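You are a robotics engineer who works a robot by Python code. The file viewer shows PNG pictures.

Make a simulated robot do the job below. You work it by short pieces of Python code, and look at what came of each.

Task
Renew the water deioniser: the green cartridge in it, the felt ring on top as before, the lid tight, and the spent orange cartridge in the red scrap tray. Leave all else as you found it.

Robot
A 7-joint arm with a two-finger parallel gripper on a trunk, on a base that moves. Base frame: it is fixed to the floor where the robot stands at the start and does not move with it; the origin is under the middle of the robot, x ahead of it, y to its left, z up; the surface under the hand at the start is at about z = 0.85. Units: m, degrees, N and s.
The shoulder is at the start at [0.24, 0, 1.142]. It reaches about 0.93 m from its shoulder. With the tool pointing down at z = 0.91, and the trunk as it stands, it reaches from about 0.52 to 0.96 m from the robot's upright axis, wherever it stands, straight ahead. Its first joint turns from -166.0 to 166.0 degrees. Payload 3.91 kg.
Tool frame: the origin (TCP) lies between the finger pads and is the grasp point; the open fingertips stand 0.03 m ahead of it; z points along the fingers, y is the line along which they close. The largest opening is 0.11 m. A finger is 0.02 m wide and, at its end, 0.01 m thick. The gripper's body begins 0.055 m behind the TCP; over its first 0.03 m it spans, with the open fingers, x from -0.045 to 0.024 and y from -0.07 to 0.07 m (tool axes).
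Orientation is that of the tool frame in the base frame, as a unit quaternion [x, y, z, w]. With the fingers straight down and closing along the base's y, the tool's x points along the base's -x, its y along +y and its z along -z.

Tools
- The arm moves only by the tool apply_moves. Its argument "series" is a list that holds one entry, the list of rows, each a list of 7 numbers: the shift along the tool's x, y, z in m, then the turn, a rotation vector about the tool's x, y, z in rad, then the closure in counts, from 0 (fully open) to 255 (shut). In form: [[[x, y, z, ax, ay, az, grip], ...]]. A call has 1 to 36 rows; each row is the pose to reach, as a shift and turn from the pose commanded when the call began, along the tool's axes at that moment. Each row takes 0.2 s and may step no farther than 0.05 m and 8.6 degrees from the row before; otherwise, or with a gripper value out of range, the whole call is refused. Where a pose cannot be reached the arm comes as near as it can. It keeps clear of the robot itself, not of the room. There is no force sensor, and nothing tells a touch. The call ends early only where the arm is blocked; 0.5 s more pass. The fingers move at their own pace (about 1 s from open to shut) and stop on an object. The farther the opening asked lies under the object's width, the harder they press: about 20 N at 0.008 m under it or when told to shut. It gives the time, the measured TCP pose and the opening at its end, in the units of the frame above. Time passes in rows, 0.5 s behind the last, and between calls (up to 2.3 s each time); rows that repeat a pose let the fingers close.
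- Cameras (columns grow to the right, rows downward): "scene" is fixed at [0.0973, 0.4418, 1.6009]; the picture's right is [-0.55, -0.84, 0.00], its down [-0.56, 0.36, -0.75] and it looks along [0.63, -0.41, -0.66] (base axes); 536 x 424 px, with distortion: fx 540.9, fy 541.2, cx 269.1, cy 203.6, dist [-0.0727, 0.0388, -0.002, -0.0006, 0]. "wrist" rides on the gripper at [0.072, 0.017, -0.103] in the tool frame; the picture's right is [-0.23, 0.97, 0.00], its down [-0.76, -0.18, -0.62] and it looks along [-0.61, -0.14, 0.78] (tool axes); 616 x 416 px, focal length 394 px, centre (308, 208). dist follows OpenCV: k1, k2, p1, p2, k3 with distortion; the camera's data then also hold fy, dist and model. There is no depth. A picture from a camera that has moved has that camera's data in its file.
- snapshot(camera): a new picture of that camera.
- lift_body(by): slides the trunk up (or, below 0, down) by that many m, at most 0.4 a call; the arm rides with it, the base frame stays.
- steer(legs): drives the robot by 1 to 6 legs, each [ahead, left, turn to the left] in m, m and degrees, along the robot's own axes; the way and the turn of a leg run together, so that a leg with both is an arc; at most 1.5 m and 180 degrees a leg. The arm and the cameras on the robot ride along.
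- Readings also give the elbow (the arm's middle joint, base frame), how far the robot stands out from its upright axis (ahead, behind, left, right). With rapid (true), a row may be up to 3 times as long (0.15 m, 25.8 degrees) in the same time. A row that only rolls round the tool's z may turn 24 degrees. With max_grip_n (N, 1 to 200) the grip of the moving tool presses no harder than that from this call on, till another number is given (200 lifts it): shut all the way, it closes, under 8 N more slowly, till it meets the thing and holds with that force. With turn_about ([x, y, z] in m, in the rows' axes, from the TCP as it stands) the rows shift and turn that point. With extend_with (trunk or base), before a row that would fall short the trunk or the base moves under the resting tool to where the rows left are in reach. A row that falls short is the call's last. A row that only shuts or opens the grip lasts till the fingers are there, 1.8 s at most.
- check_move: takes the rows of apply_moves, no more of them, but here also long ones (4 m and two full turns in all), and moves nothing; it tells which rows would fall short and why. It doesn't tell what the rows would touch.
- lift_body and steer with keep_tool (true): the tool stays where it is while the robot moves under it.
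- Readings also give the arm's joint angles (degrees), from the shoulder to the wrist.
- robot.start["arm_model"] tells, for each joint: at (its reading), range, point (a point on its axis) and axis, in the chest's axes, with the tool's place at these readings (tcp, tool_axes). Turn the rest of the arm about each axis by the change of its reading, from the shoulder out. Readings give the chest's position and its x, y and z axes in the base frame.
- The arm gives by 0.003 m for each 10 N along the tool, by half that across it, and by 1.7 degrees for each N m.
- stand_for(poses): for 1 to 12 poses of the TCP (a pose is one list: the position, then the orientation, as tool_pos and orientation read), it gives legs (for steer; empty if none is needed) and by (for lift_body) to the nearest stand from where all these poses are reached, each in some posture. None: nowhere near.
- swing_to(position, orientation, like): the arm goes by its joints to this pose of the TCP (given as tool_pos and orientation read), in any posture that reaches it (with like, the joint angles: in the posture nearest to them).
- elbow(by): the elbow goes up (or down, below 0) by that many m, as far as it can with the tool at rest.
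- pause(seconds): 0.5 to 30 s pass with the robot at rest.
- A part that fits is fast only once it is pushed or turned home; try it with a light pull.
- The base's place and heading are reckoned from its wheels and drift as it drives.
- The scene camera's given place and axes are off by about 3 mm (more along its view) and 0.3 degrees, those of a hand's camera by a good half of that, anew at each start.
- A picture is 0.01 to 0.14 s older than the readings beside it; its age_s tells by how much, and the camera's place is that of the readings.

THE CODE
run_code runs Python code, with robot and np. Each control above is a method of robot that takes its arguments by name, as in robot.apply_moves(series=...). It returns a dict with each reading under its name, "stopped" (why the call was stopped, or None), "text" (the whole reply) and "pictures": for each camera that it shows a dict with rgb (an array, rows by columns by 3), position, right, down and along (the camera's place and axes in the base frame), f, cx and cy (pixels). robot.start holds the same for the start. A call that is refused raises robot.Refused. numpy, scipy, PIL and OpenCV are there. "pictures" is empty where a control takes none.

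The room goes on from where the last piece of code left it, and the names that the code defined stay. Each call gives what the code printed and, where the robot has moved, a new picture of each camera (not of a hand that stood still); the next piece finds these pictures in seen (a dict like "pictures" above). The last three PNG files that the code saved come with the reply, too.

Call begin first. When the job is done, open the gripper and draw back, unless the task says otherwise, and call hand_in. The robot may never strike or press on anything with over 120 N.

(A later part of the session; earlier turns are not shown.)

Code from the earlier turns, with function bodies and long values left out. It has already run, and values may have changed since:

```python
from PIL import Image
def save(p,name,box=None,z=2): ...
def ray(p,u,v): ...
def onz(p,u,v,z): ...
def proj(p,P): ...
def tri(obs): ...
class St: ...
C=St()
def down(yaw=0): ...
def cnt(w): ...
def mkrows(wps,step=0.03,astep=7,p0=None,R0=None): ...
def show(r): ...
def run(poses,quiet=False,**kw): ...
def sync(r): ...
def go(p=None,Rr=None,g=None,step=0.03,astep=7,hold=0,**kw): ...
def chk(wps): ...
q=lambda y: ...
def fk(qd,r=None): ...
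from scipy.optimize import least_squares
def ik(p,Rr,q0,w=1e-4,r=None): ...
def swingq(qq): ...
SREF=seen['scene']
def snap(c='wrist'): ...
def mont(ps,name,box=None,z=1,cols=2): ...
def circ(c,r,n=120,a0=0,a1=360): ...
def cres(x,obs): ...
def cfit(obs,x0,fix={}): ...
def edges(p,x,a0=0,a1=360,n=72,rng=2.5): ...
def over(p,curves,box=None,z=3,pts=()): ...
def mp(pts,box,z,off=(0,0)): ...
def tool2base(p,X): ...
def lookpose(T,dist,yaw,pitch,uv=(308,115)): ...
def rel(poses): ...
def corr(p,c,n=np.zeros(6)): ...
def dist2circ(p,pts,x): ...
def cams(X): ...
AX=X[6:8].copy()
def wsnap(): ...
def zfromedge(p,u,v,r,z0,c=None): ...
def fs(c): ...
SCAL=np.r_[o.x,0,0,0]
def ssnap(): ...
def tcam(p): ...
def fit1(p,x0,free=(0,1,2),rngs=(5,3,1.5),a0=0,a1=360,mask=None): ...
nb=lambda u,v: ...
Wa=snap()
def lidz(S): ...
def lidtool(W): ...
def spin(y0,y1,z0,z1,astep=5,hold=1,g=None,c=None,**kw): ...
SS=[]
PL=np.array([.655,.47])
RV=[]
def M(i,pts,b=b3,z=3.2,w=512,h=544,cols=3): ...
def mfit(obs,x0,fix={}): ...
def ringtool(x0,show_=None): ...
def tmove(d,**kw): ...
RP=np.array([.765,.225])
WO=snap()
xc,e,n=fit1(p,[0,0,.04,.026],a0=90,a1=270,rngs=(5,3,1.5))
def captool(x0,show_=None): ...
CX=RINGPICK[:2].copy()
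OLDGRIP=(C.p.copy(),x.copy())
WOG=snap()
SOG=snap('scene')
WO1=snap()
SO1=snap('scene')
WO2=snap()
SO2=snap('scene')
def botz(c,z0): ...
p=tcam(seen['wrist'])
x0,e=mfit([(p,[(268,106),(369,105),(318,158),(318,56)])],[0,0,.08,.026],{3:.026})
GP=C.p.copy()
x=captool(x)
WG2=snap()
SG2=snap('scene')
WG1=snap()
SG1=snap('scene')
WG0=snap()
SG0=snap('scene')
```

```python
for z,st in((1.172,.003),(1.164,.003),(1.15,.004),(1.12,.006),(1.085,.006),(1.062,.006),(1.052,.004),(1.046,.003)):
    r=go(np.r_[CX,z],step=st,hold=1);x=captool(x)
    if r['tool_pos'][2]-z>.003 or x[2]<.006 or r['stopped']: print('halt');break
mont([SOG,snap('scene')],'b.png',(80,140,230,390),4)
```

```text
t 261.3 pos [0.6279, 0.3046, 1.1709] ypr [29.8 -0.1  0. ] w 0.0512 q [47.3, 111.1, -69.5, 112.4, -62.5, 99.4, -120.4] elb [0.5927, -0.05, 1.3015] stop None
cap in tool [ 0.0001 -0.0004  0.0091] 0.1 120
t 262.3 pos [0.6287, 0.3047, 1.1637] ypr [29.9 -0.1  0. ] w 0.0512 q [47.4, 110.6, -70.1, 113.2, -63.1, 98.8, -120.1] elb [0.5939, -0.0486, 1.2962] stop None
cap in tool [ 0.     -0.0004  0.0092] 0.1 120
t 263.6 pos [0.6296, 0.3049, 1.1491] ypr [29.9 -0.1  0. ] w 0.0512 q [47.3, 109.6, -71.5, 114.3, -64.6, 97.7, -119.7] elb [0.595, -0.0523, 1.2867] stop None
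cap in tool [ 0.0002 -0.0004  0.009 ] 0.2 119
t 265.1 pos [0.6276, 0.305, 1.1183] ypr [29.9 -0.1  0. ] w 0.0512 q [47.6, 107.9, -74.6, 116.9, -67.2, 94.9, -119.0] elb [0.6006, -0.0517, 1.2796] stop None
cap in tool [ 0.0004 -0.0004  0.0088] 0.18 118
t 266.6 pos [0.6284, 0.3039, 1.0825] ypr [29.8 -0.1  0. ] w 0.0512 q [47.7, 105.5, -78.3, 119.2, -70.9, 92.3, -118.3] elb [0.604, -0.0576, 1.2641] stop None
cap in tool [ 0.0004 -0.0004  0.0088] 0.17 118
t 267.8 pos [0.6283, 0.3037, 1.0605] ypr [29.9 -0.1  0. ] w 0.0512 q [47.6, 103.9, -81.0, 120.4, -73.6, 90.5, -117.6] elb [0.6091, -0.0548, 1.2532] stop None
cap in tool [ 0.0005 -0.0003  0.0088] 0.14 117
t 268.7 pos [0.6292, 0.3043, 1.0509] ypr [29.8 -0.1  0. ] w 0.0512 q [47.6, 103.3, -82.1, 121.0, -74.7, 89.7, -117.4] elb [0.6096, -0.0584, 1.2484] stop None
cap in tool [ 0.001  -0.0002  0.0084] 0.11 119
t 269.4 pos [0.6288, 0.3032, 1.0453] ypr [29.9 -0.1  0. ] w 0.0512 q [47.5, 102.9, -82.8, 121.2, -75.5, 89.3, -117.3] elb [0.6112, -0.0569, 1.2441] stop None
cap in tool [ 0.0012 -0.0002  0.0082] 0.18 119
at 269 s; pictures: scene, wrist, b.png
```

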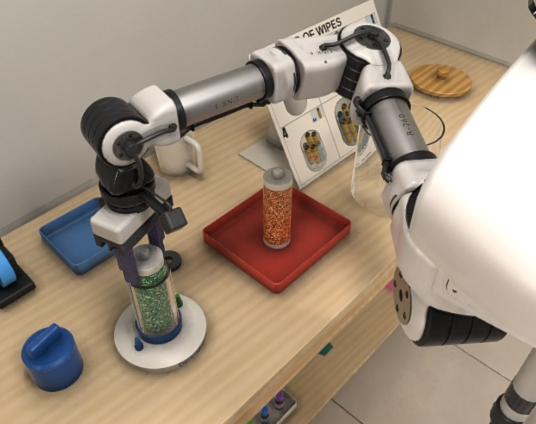

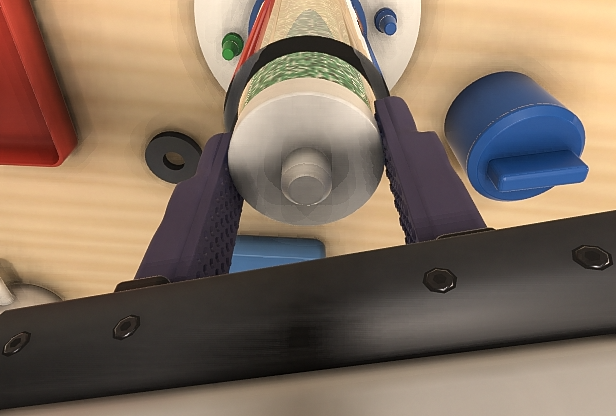

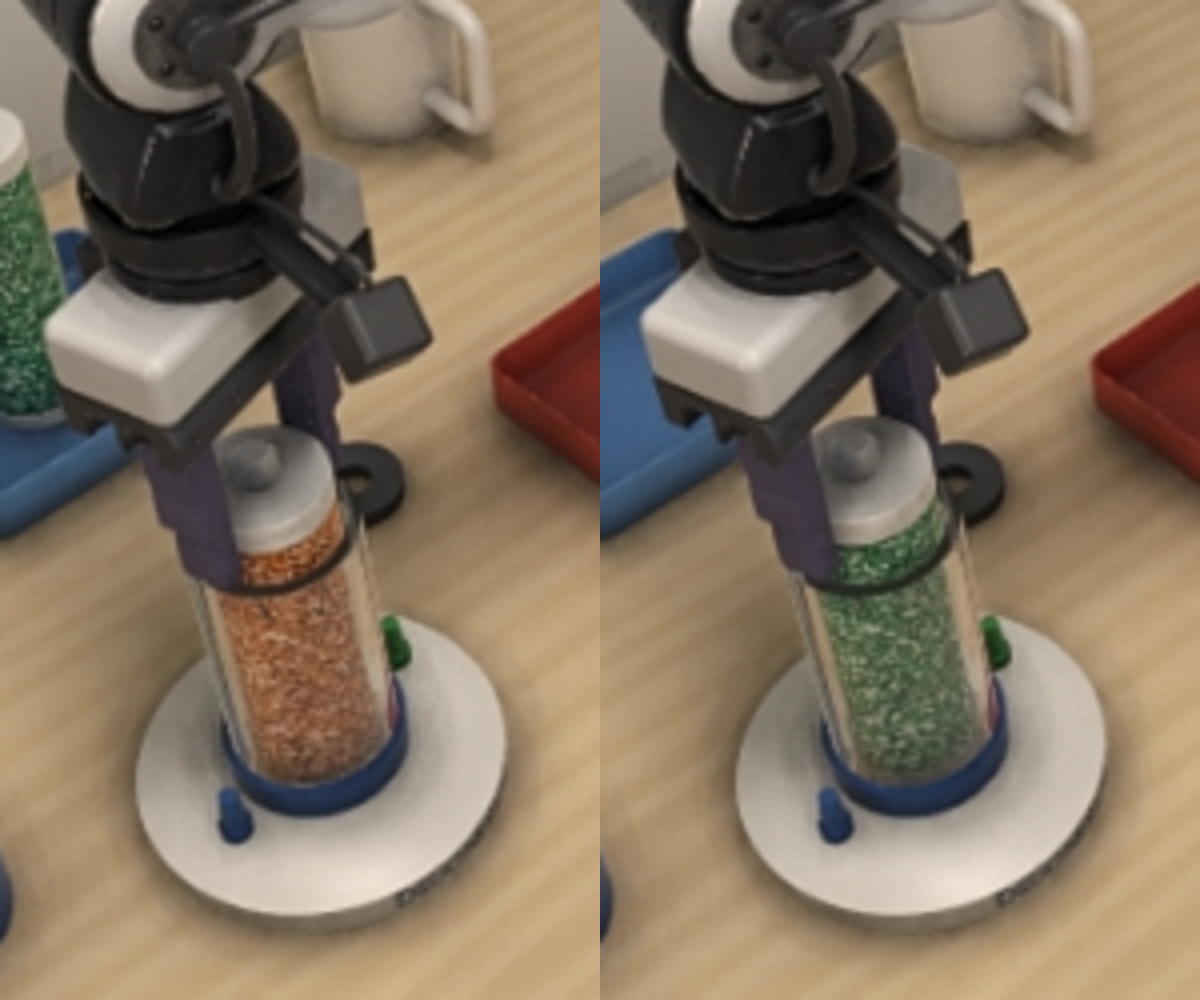

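```python
def rimtool(W,z):
    x,e,n=fit1(tcam(W),[0,0,z,.033],a0=-85,a1=65,rngs=(6,3,1.5));return x[:3],round(e,2)
print('old',rimtool(WOG,.036),OLDGRIP[1]);xr_=rimtool(snap(),.039);print('now',xr_,x)
tmove([.0007,0,0],quiet=True)
for z in(1.043,1.041,1.0395):
    r=go(np.r_[C.p[:2],z],hold=1);x=captool(x);print(rimtool(snap(),.035),r['chest axes'][0][2])
go(np.r_[C.p[:2],1.041],quiet=True)
go(g=cnt(.056),hold=3,quiet=True);go(g=cnt(.08),hold=3);x=captool(x);print(rimtool(snap(),.035))
go(np.r_[CX,1.075],step=.01,hold=2);WN=snap();x=captool([0,0,.0416])
print('old',rimtool(WO,.068),xc,'new',rimtool(WN,.068))
mont([WO,WN],'a.png',(200,0,420,200),3.3)
```

```text
old (array([-0.0003, -0.0006,  0.037 ]), np.float64(0.14)) [-0.0001 -0.0002  0.0094]
now (array([0.0012, 0.0003, 0.0398]), np.float64(0.16)) [ 0.0012 -0.0002  0.0082]
t 270.5 pos [0.6269, 0.3051, 1.0424] ypr [29.9 -0.1  0. ] w 0.0512 q [47.5, 102.8, -83.0, 121.5, -75.6, 89.1, -117.0] elb [0.6118, -0.0571, 1.2441] stop None
cap in tool [ 0.0011 -0.0002  0.0083] 0.11 119
(array([-0.0004, -0.0012,  0.037 ]), np.float64(0.2)) -0.0002
t 270.9 pos [0.6258, 0.3035, 1.0418] ypr [29.9 -0.1  0. ] w 0.0512 q [47.6, 102.7, -83.1, 121.7, -75.8, 89.0, -117.0] elb [0.6127, -0.0574, 1.2452] stop None
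cap in tool [ 0.001  -0.0002  0.0084] 0.1 118
(array([-0.0007, -0.0007,  0.0359]), np.float64(0.15)) 0.0
t 271.4 pos [0.6263, 0.3033, 1.0418] ypr [29.9  0.   0.1] w 0.0512 q [47.6, 102.6, -83.2, 121.5, -75.7, 89.0, -117.2] elb [0.6091, -0.0571, 1.2445] stop None
cap in tool [ 0.0011 -0.0002  0.0083] 0.1 119
(array([-0.0006, -0.0006,  0.0356]), np.float64(0.13)) 0.0004
t 274.6 pos [0.6264, 0.3024, 1.0406] ypr [29.9 -0.1  0. ] w 0.0801 q [47.6, 102.6, -83.3, 121.7, -75.8, 88.9, -117.0] elb [0.6091, -0.0571, 1.2445] stop None
cap in tool [-0.0007  0.0003  0.0071] 0.1 120
(array([-0.0011, -0.0003,  0.0341]), np.float64(0.15))
t 275.9 pos [0.6289, 0.3023, 1.0738] ypr [29.9  0.   0.1] w 0.0801 q [47.7, 104.7, -79.3, 119.7, -72.0, 91.7, -118.1] elb [0.607, -0.056, 1.2582] stop None
cap in tool [0.0011 0.001  0.042 ] 0.13 120
old (array([ 0.0005, -0.    ,  0.0683]), np.float64(0.17)) [ 0.0001 -0.0002  0.0416  0.026 ] new (array([0.0008, 0.0006, 0.0695]), np.float64(0.15))
at 276 s; pictures: scene, wrist, a.png
```

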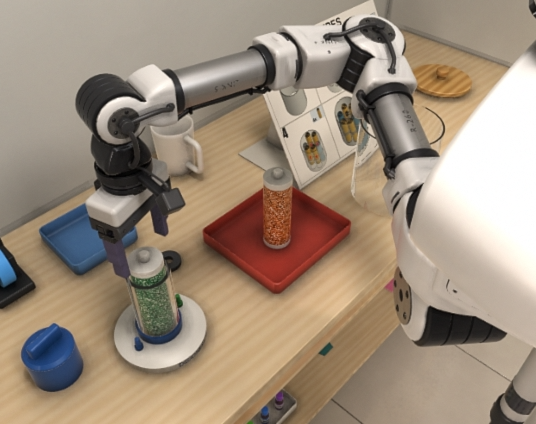

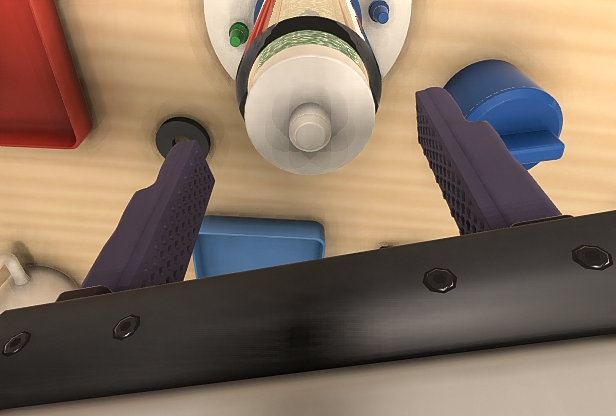

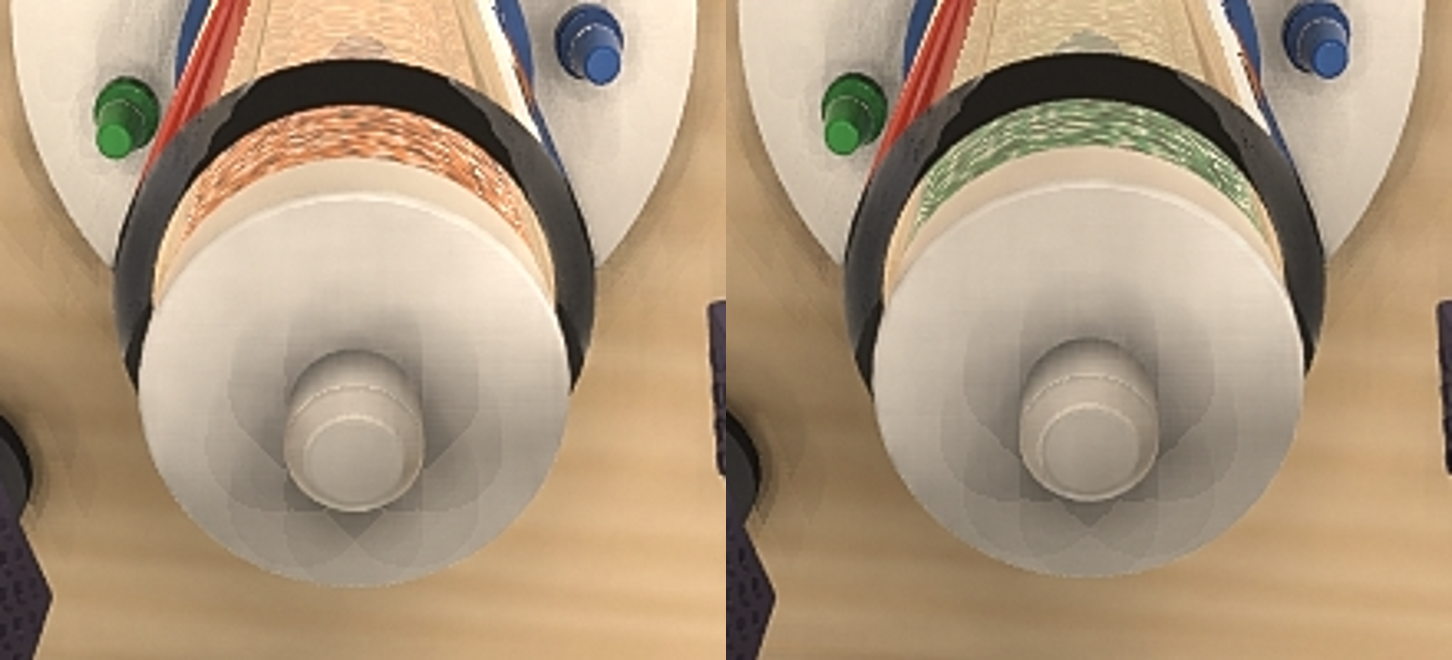

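```python
CAPXY=(C.p+C.R.apply(x))[:2];print(CAPXY)
go(np.r_[CX,1.12],quiet=True)
go(np.r_[RP,1.12],down(40),g=cnt(.07),quiet=True)
go(np.r_[RP,.93],step=.025,quiet=True)
go(np.r_[RP,.897],step=.01,hold=2);x=ringtool([0,0,.037])
tmove(x-[0,0,.027],step=.004,hold=2);x=ringtool([0,0,.027])
tmove(x-[0,0,.0228],step=.003,hold=2);x=ringtool([0,0,.0228],'a.png')
```

```text
[0.6264 0.304 ]
t 281.9 pos [0.7646, 0.2272, 0.8948] ypr [40.1  0.3  0. ] w 0.0699 q [53.3, 87.5, -96.7, 103.3, -93.7, 84.0, -151.6] elb [0.6006, -0.0949, 1.1405] stop None
ring in tool [ 0.0006 -0.0009  0.0362] 0.1 119
t 283.0 pos [0.7643, 0.2255, 0.8876] ypr [40.1  0.3  0. ] w 0.0699 q [53.4, 87.0, -97.5, 103.3, -94.5, 83.4, -151.6] elb [0.6009, -0.0962, 1.138] stop None
ring in tool [-0.0004 -0.0005  0.0278] 0.11 118
t 283.9 pos [0.7669, 0.2239, 0.8809] ypr [40.1  0.3  0. ] w 0.0699 q [53.2, 86.6, -98.1, 102.6, -94.9, 82.9, -151.9] elb [0.6038, -0.0959, 1.1337] stop None
ring in tool [0.0013 0.0013 0.0218] 0.12 119
at 284 s; pictures: scene, wrist, a.png
```

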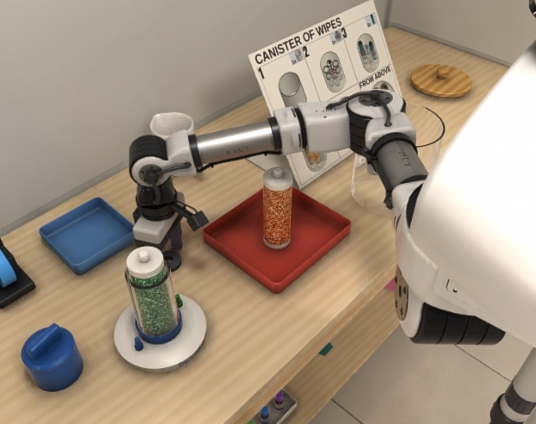

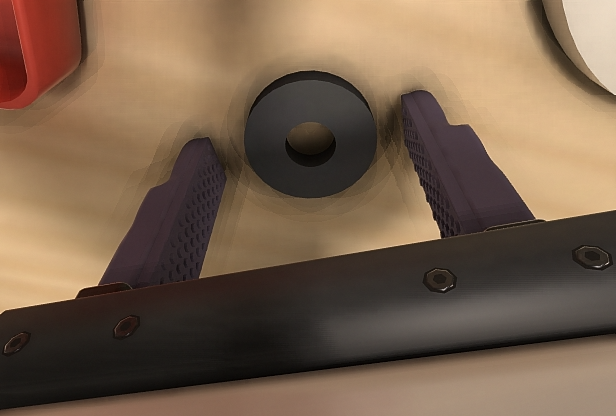

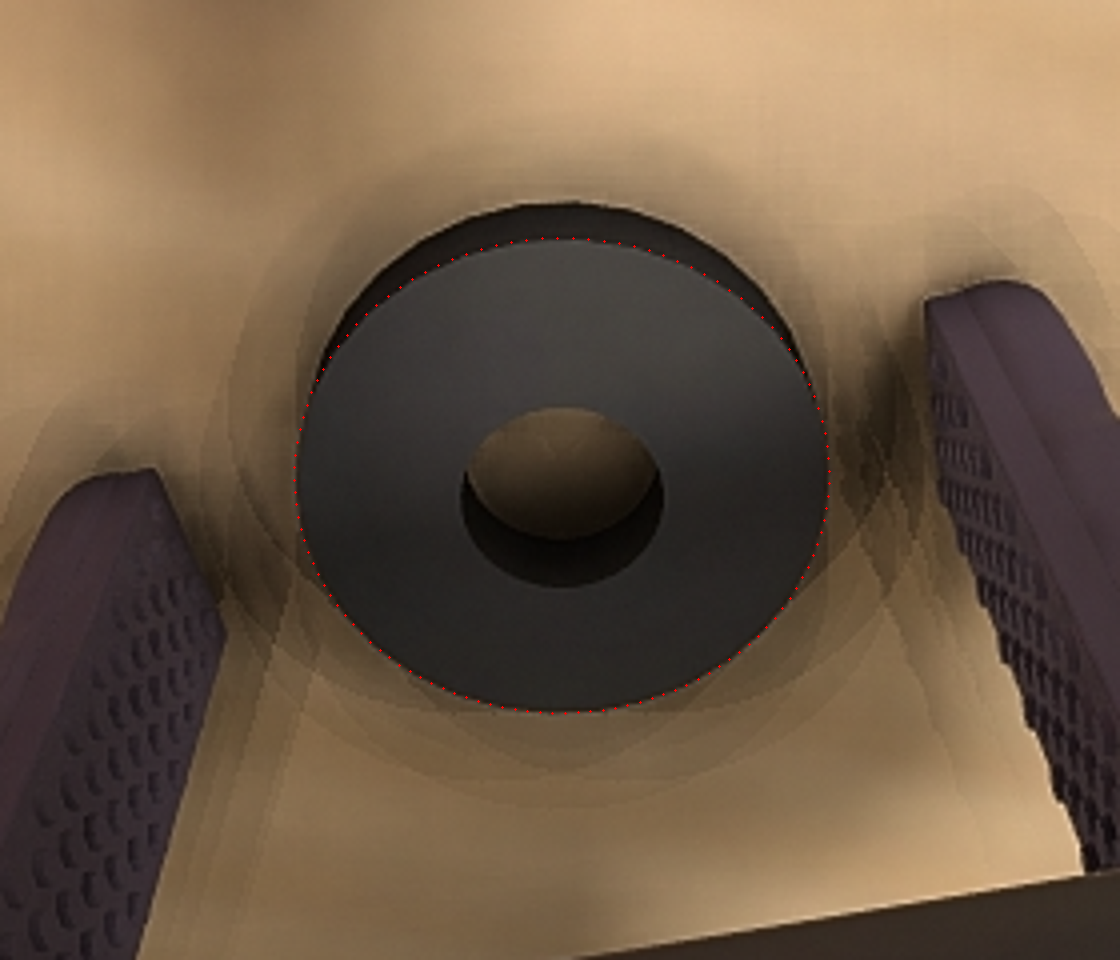

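```python
tmove((x-[0,0,.0228])*[.6,.6,1],hold=2);x=ringtool([0,0,.0228])
go(g=cnt(.057),hold=2,quiet=True)
r=go(g=255,hold=8,max_grip_n=7);x=ringtool(x)
go(C.p+[0,0,.02],step=.005,quiet=True);x=ringtool(x)
go(np.r_[RP,1.115],step=.025,quiet=True)
go(np.r_[CAPXY+[.001,0],1.115],down(30),step=.02,quiet=True)
go(np.r_[C.p[:2],1.088],step=.008,hold=2);XR=ringtool(x)
W=snap();print(rimtool(W,.081))
save(W,'a.png',(200,0,420,220),5);save(snap('scene'),'b.png',(90,200,200,320),7)
```

```text
t 284.6 pos [0.7657, 0.2242, 0.8822] ypr [40.1  0.3  0. ] w 0.0699 q [53.2, 86.6, -98.0, 102.8, -94.9, 83.0, -151.8] elb [0.6038, -0.0959, 1.1337] stop None
ring in tool [0.001  0.0002 0.0226] 0.11 117
t 288.8 pos [0.7658, 0.2241, 0.8821] ypr [40.1  0.3  0. ] w 0.0476 q [53.2, 86.6, -98.0, 102.8, -94.9, 83.0, -151.8] elb [0.6038, -0.0959, 1.1337] stop None
ring in tool [ 0.001  -0.0001  0.0225] 0.12 118
ring in tool [ 0.001  -0.0001  0.0226] 0.12 116
t 295.5 pos [0.6278, 0.3052, 1.088] ypr [29.9 -0.1  0.1] w 0.0476 q [47.6, 105.8, -78.0, 119.0, -70.4, 92.2, -118.3] elb [0.6035, -0.0566, 1.2675] stop None
ring in tool [ 0.0007 -0.0002  0.0229] 0.1 108
(array([ 0.001 , -0.0017,  0.082 ]), np.float64(0.17))
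at 296 s; pictures: scene, wrist, a.png, b.png
```

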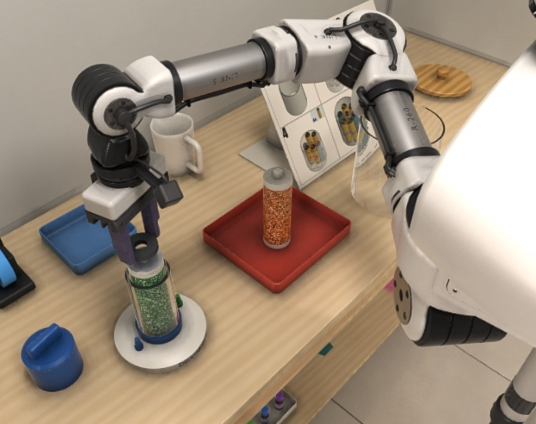

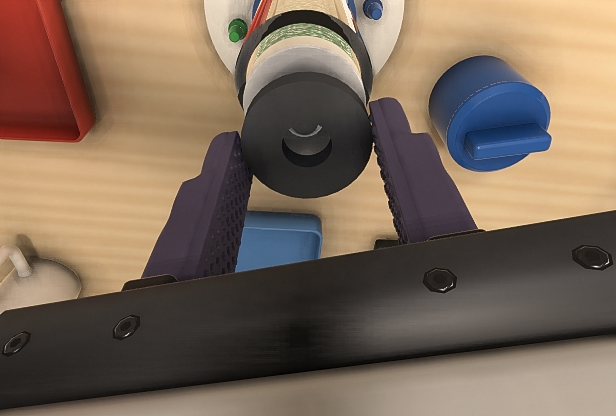

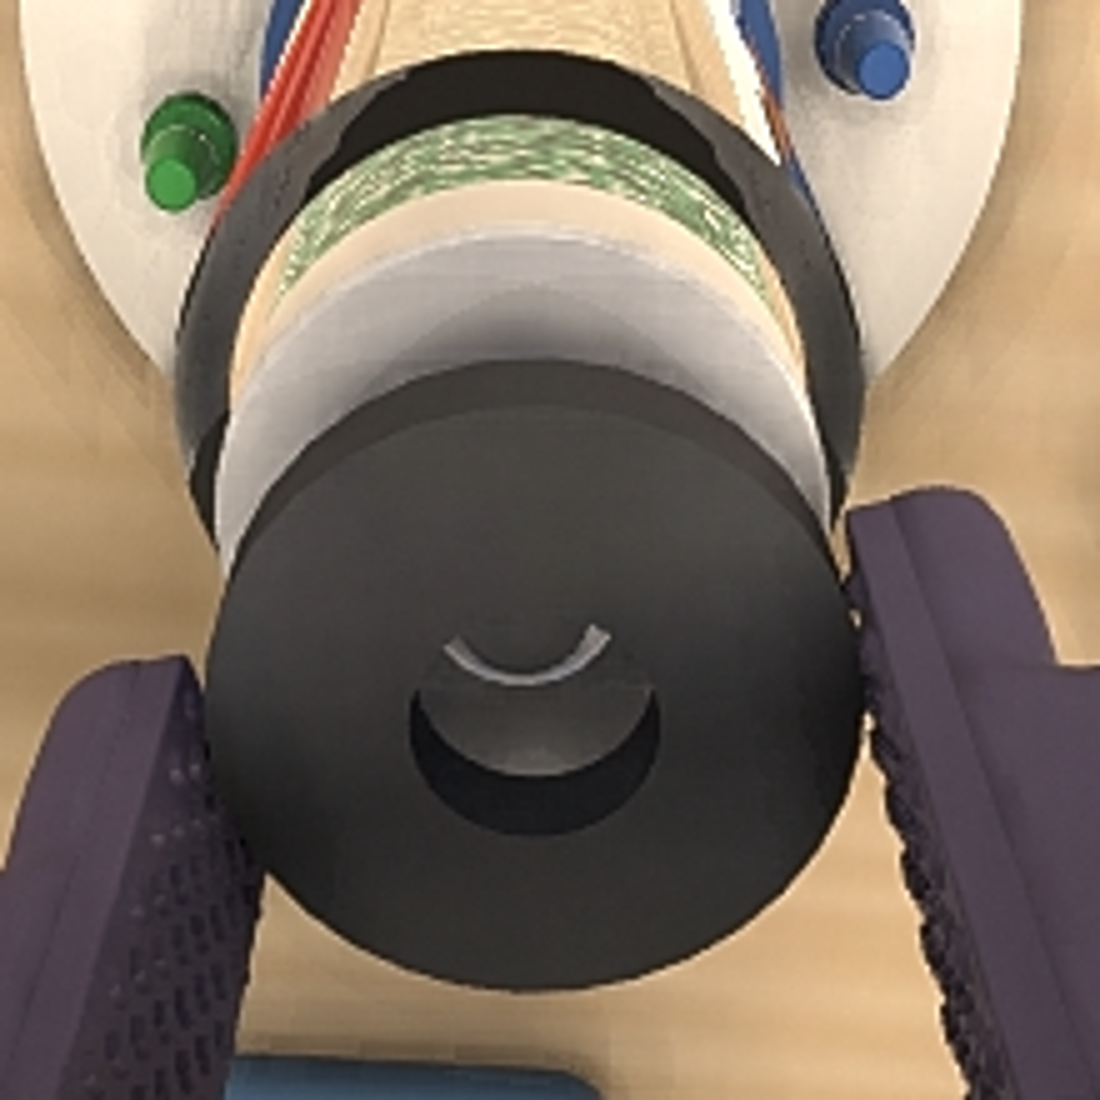

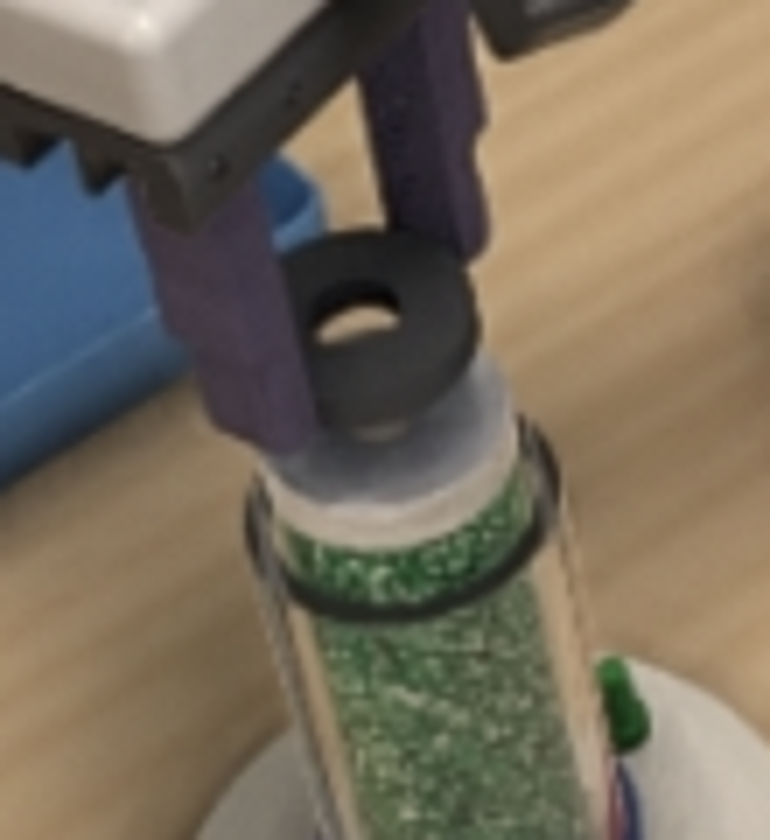

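```python
OFF=np.array([.0003,.0005,-.027]);XR=np.array([.0009,-.0001,.0227])
rim=np.array([.001,-.0017,.082]);ims=[]
for gap in(.016,.011,.006,.002):
    d=rim+OFF-XR-[0,0,.009+gap];d[:2]*=.7
    tmove(d,step=.003,hold=2,quiet=True);W=snap();ims.append(W)
    rim,e=rimtool(W,rim[2]-d[2]);xr_=ringtool(XR);print(C.last['tool_pos'],'cap-ring',rim+OFF-XR-[0,0,.009],e)
    if abs(xr_[2]-XR[2])>.0015: print('halt');break
mont(ims,'a.png',(220,10,400,210),3.6)
```

```text
ring in tool [ 0.0008 -0.0002  0.0228] 0.12 109
[0.6281, 0.3026, 1.0805] cap-ring [-0.001   0.0008  0.0166] 0.17
ring in tool [ 0.0007 -0.0002  0.0229] 0.11 108
[0.6269, 0.3047, 1.0749] cap-ring [ 0.0005 -0.0002  0.0097] 0.12
ring in tool [ 0.0008 -0.0002  0.0228] 0.1 110
[0.6284, 0.3055, 1.0716] cap-ring [ 0.0003 -0.0002  0.0063] 0.12
ring in tool [ 0.0008 -0.0002  0.0228] 0.1 111
[0.6287, 0.3044, 1.0672] cap-ring [ 0.0002 -0.0002  0.0023] 0.14
at 299 s; pictures: scene, wrist, a.png
```

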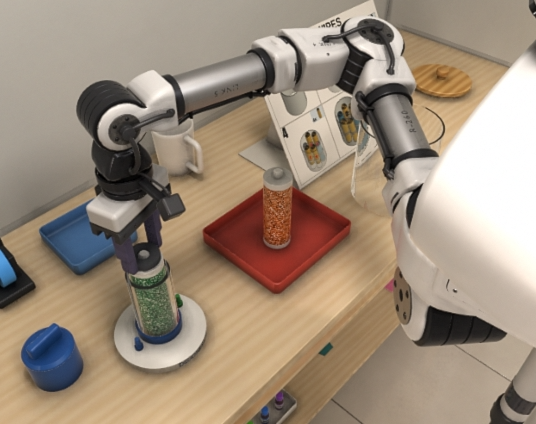

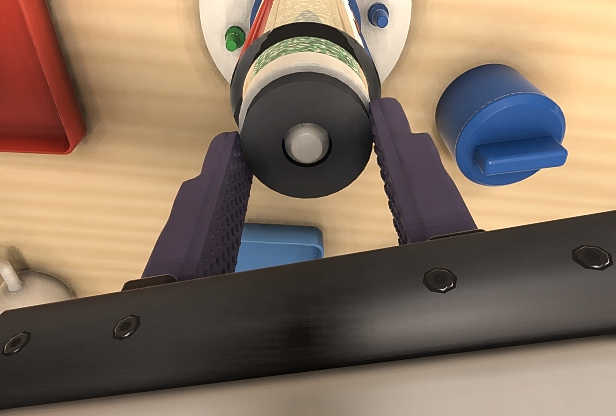

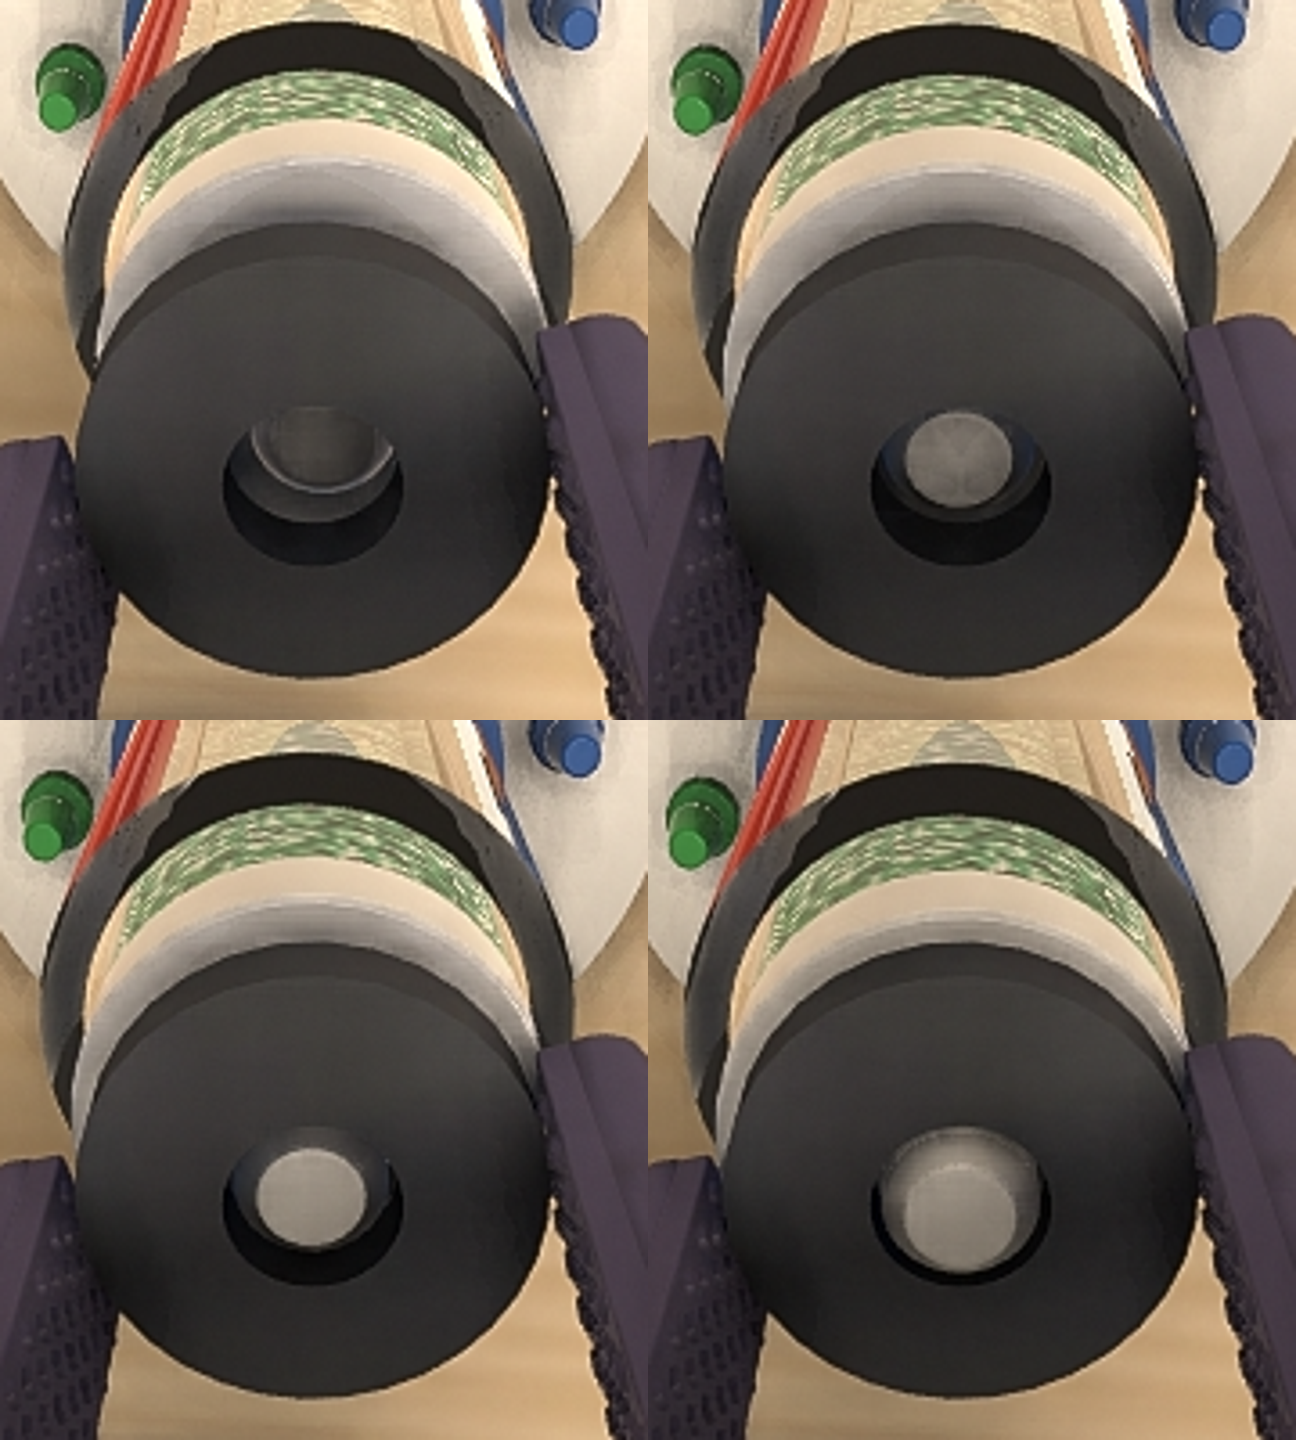

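```python
tmove([0,0,.001],hold=1)
go(g=cnt(.075),hold=4);xr_=ringtool(XR);rim,e=rimtool(snap(),.06);print(rim-xr_)
go(C.p+[0,0,.05],step=.01,quiet=True)
p,Q=lookpose([*AX,1.035],.215,-90,-35,(308,140))
go([.63,.37,1.13],down(-60),g=0,astep=8,quiet=True)
go(p,Q,astep=8,hold=2);RN=wsnap()
mont([RV[0],RN],'a.png',(228,40,388,210),4.5)
```

```text
t 299.8 pos [0.6288, 0.3037, 1.0653] ypr [30.  -0.   0.4] w 0.0476 q [47.6, 104.3, -80.4, 120.2, -72.8, 90.7, -117.9] elb [0.6069, -0.0568, 1.2545] stop None
t 301.4 pos [0.6275, 0.304, 1.0652] ypr [30.  -0.   0.4] w 0.0752 q [47.6, 104.3, -80.5, 120.2, -72.9, 90.6, -117.9] elb [0.6069, -0.0568, 1.2545] stop None
ring in tool [ 0.0008 -0.0001  0.0218] 0.1 117
[-0.0002 -0.0006  0.038 ]
t 307.7 pos [0.6323, 0.3757, 1.0877] ypr [-89.9  -0.1 -35. ] w 0.1099 q [14.8, 116.9, -101.9, 93.9, -62.5, 112.6, 1.5] elb [0.6066, 0.1373, 1.3174] stop None
at 308 s; pictures: scene, wrist, a.png
```

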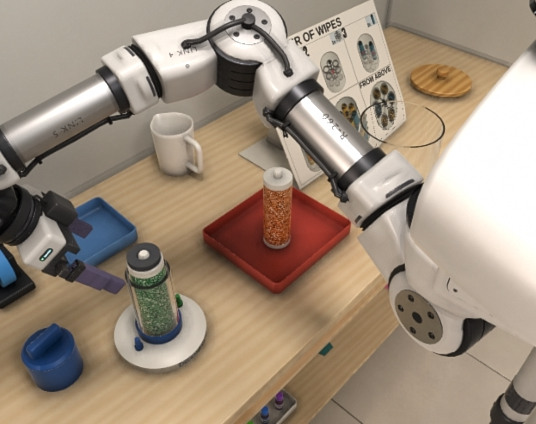

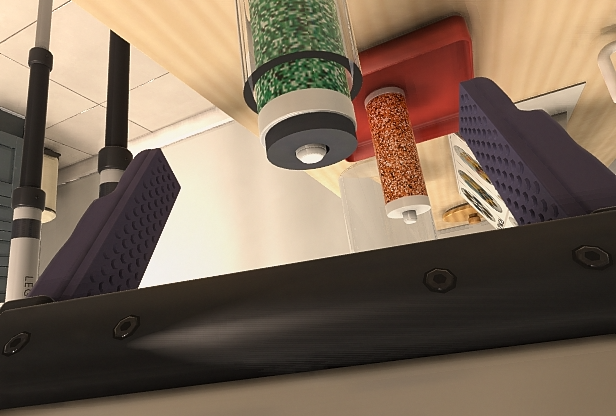

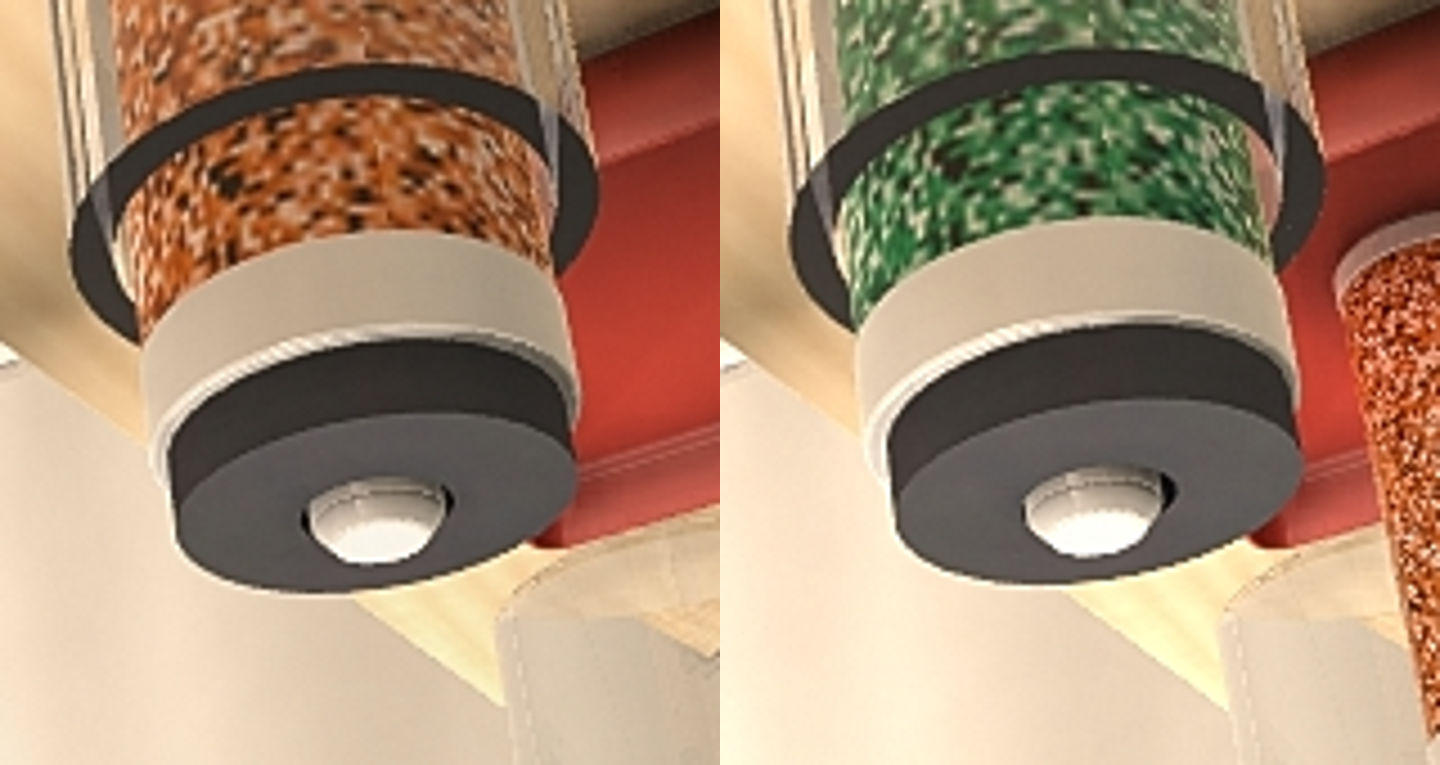

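```python
go([.64,.42,1.13],down(-50),astep=8,quiet=True)
go(np.r_[PL,1.11],quiet=True)
go(np.r_[PL,.97],step=.02,hold=1)
def lidt(x0,show_=None):
    p=tcam(snap());x,e,n=fit1(p,[*x0[:3],.0391],mask=nb,rngs=(6,3,1.5))
    if show_: Image.fromarray(over(p,[circ(x[:3],x[3])],(130,0,490,290),3)).save(show_)
    print('lid in tool',x[:3],round(e,2),n);return x[:3]
x=lidt([0,0,.059])
tmove(x-[0,0,.01],step=.012,hold=2);x=lidt([0,0,.01])
tmove(x-[0,0,-.0165],step=.008,hold=2);x=lidt([0,0,-.0165],'a.png')
```

```text
t 312.5 pos [0.6536, 0.4701, 0.9698] ypr [-50.1   0.2  -0.1] w 0.1099 q [19.4, 98.2, -95.5, 96.0, -82.2, 83.8, -36.1] elb [0.6434, 0.1098, 1.21] stop None
lid in tool [-0.0007 -0.0006  0.0589] 0.11 116
t 313.9 pos [0.6543, 0.4679, 0.9204] ypr [-50.1   0.2  -0.1] w 0.1099 q [19.1, 94.7, -99.4, 96.1, -86.0, 80.2, -35.6] elb [0.649, 0.1123, 1.186] stop None
lid in tool [0.0003 0.0003 0.0101] 0.17 108
t 315.2 pos [0.6549, 0.4712, 0.8931] ypr [-50.1   0.2  -0.1] w 0.1099 q [18.3, 92.7, -101.5, 95.1, -88.1, 78.3, -35.6] elb [0.6479, 0.1197, 1.1683] stop None
lid in tool [-0.0005 -0.0013 -0.0169] 0.41 53
at 315 s; pictures: scene, wrist, a.png
```

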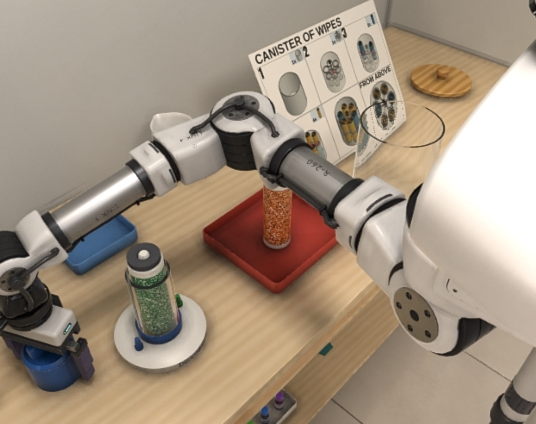

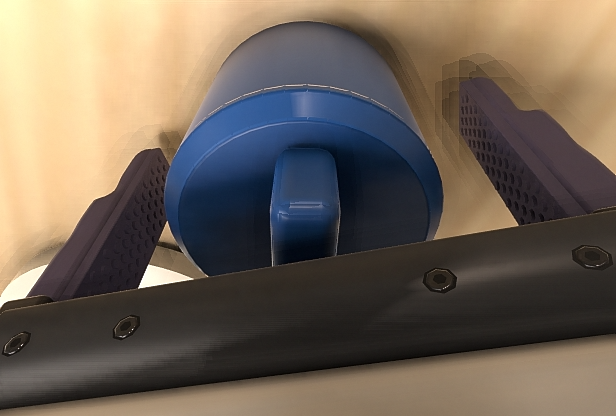

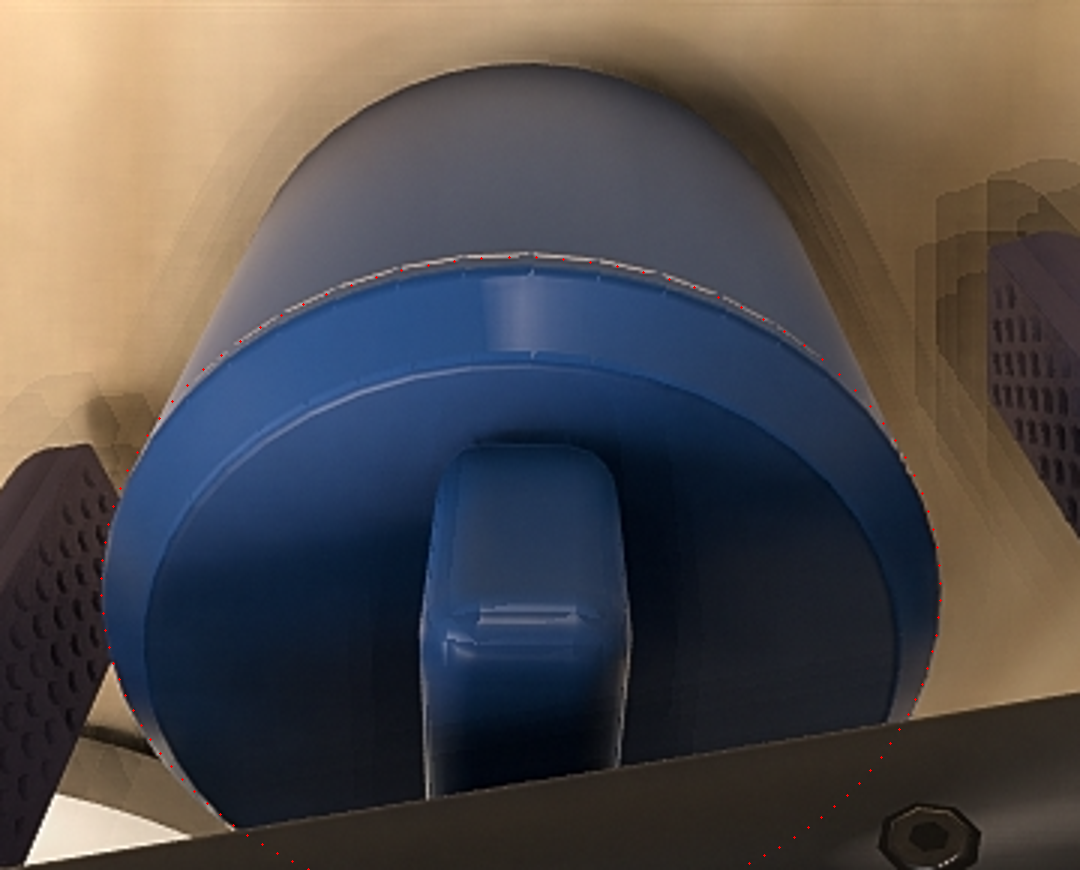

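```python
tmove([-.0007,-.0009,0],hold=2,quiet=True)
go(g=cnt(.088),hold=2,quiet=True,max_grip_n=200)
go(g=255,hold=5,max_grip_n=200);print(lidtool(snap()))
go(C.p+[0,0,.03],step=.006,quiet=True)
go(np.r_[C.p[:2],1.14],step=.025,quiet=True)
HX=np.array([.6268,.3036])
go(np.r_[HX,1.14],down(10),step=.02,quiet=True)
go(np.r_[HX,1.14],down(70),quiet=True)
go(np.r_[HX,1.11],step=.01,hold=2);W=snap();print(lidtool(W))
def basetool(W,z):
    x,e,n=fit1(tcam(W),[0,0,z,.0756],a0=0,a1=360,rngs=(5,3,1.5),mask=lambda u,v:(u<245-.55*v-5 or u>365+.5*v+5) and v<85);return x[:3],round(e,2),n
print(basetool(W,1.11-.8626),'ref seated',basetool(Wa,1.035-.8626))
save(snap('scene'),'a.png',(80,170,230,390),5)
```

```text
t 318.9 pos [0.6538, 0.4702, 0.8942] ypr [-50.1   0.2  -0.1] w 0.0772 q [18.6, 92.8, -101.6, 95.5, -88.1, 78.3, -35.5] elb [0.648, 0.1159, 1.1697] stop None
[ 0.0004 -0.0003 -0.0171]
t 328.3 pos [0.6266, 0.304, 1.1094] ypr [70.   0.4  0.2] w 0.0772 q [46.1, 101.1, -72.2, 117.6, -71.3, 100.1, -156.7] elb [0.6123, -0.055, 1.2409] stop None
[ 0.0008 -0.0001 -0.0168]
(array([-0.0011, -0.0022,  0.2457]), np.float64(0.09), 15) ref seated (array([ 0.0005, -0.0011,  0.1715]), np.float64(0.14), 23)
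at 328 s; pictures: scene, wrist, a.png
```

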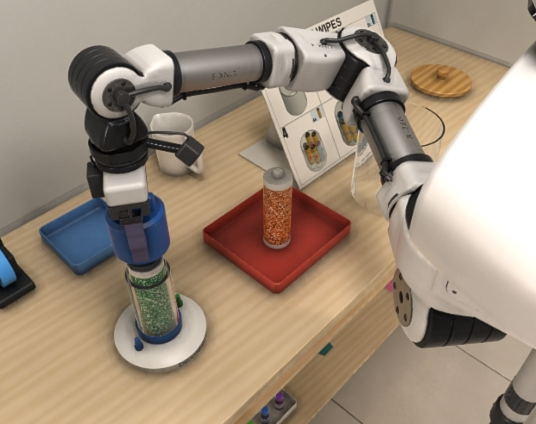

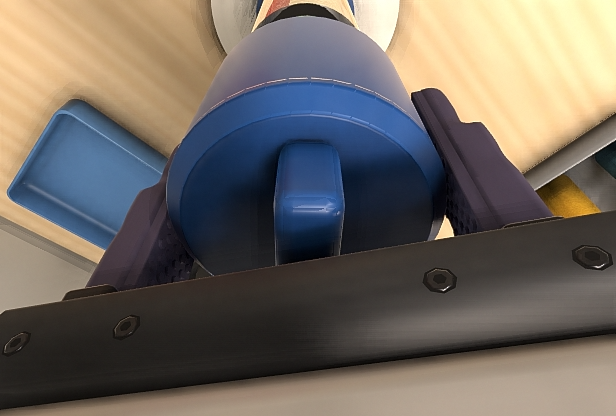

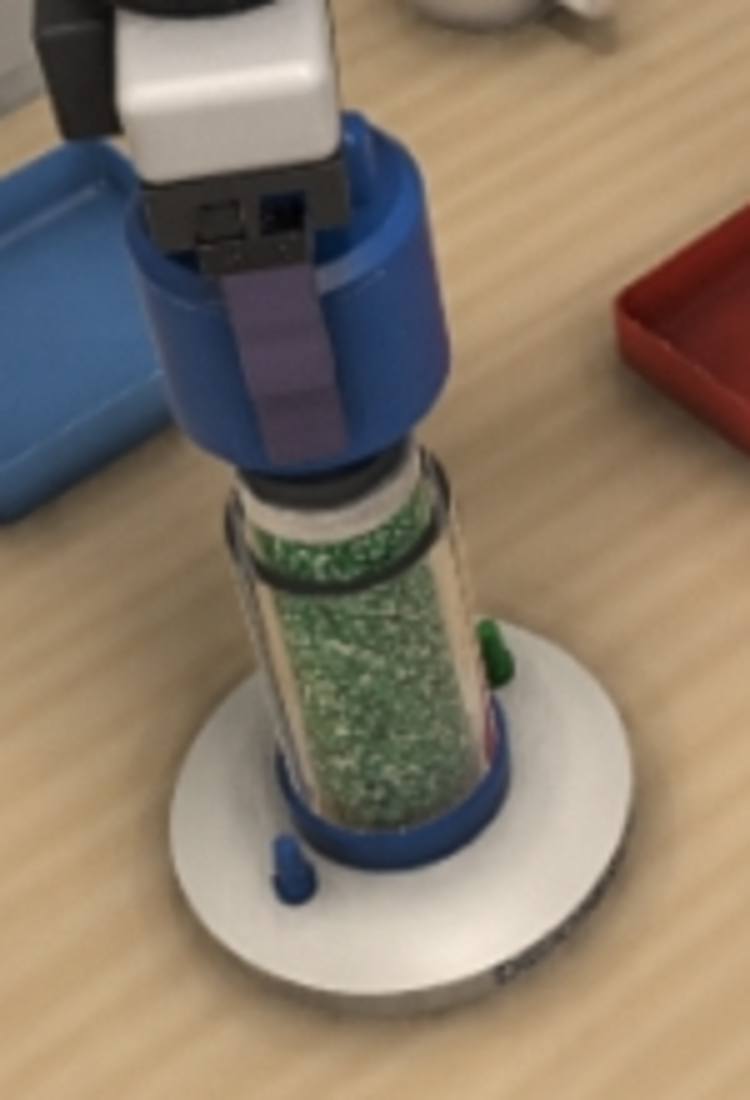

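```python
go(np.r_[HX,1.06],step=.006,hold=2);W=snap();S=snap('scene');print(lidtool(W),basetool(W,1.06-.8626))
def lidxz(S,z):
    q=corr(S,SCAL);out=[]
    rt=np.array(q['right'])[:2]
    x=np.r_[AX,z,.0392]
    for rng in(3,2,1.5):
        pts=edges(q,x,110,235,n=60,rng=rng)
        o=least_squares(lambda y:dist2circ(q,pts,np.r_[AX+rt*y[0],y[1],.0392]),[0,z],loss='cauchy',f_scale=.5,x_scale=1e-3);x=np.r_[AX+rt*o.x[0],o.x[1],.0392]
    return o.x
print('now',lidxz(S,1.0155),'lift',lidxz(SS[0],1.014),'closed',lidxz(SREF,.9895))
mont([SS[0],S],'a.png',(95,215,205,345),6)
```

```text
t 330.6 pos [0.6268, 0.3025, 1.0597] ypr [70.   0.4  0.2] w 0.0772 q [46.5, 97.6, -77.4, 120.4, -76.7, 96.7, -156.1] elb [0.6167, -0.0556, 1.2142] stop None
[ 0.0003 -0.0002 -0.017 ] (array([-0.0006, -0.0012,  0.1963]), np.float64(0.09), 20)
now [-0.0011  1.0117] lift [-0.001   1.0119] closed [-0.0004  0.9894]
at 331 s; pictures: scene, wrist, a.png
```

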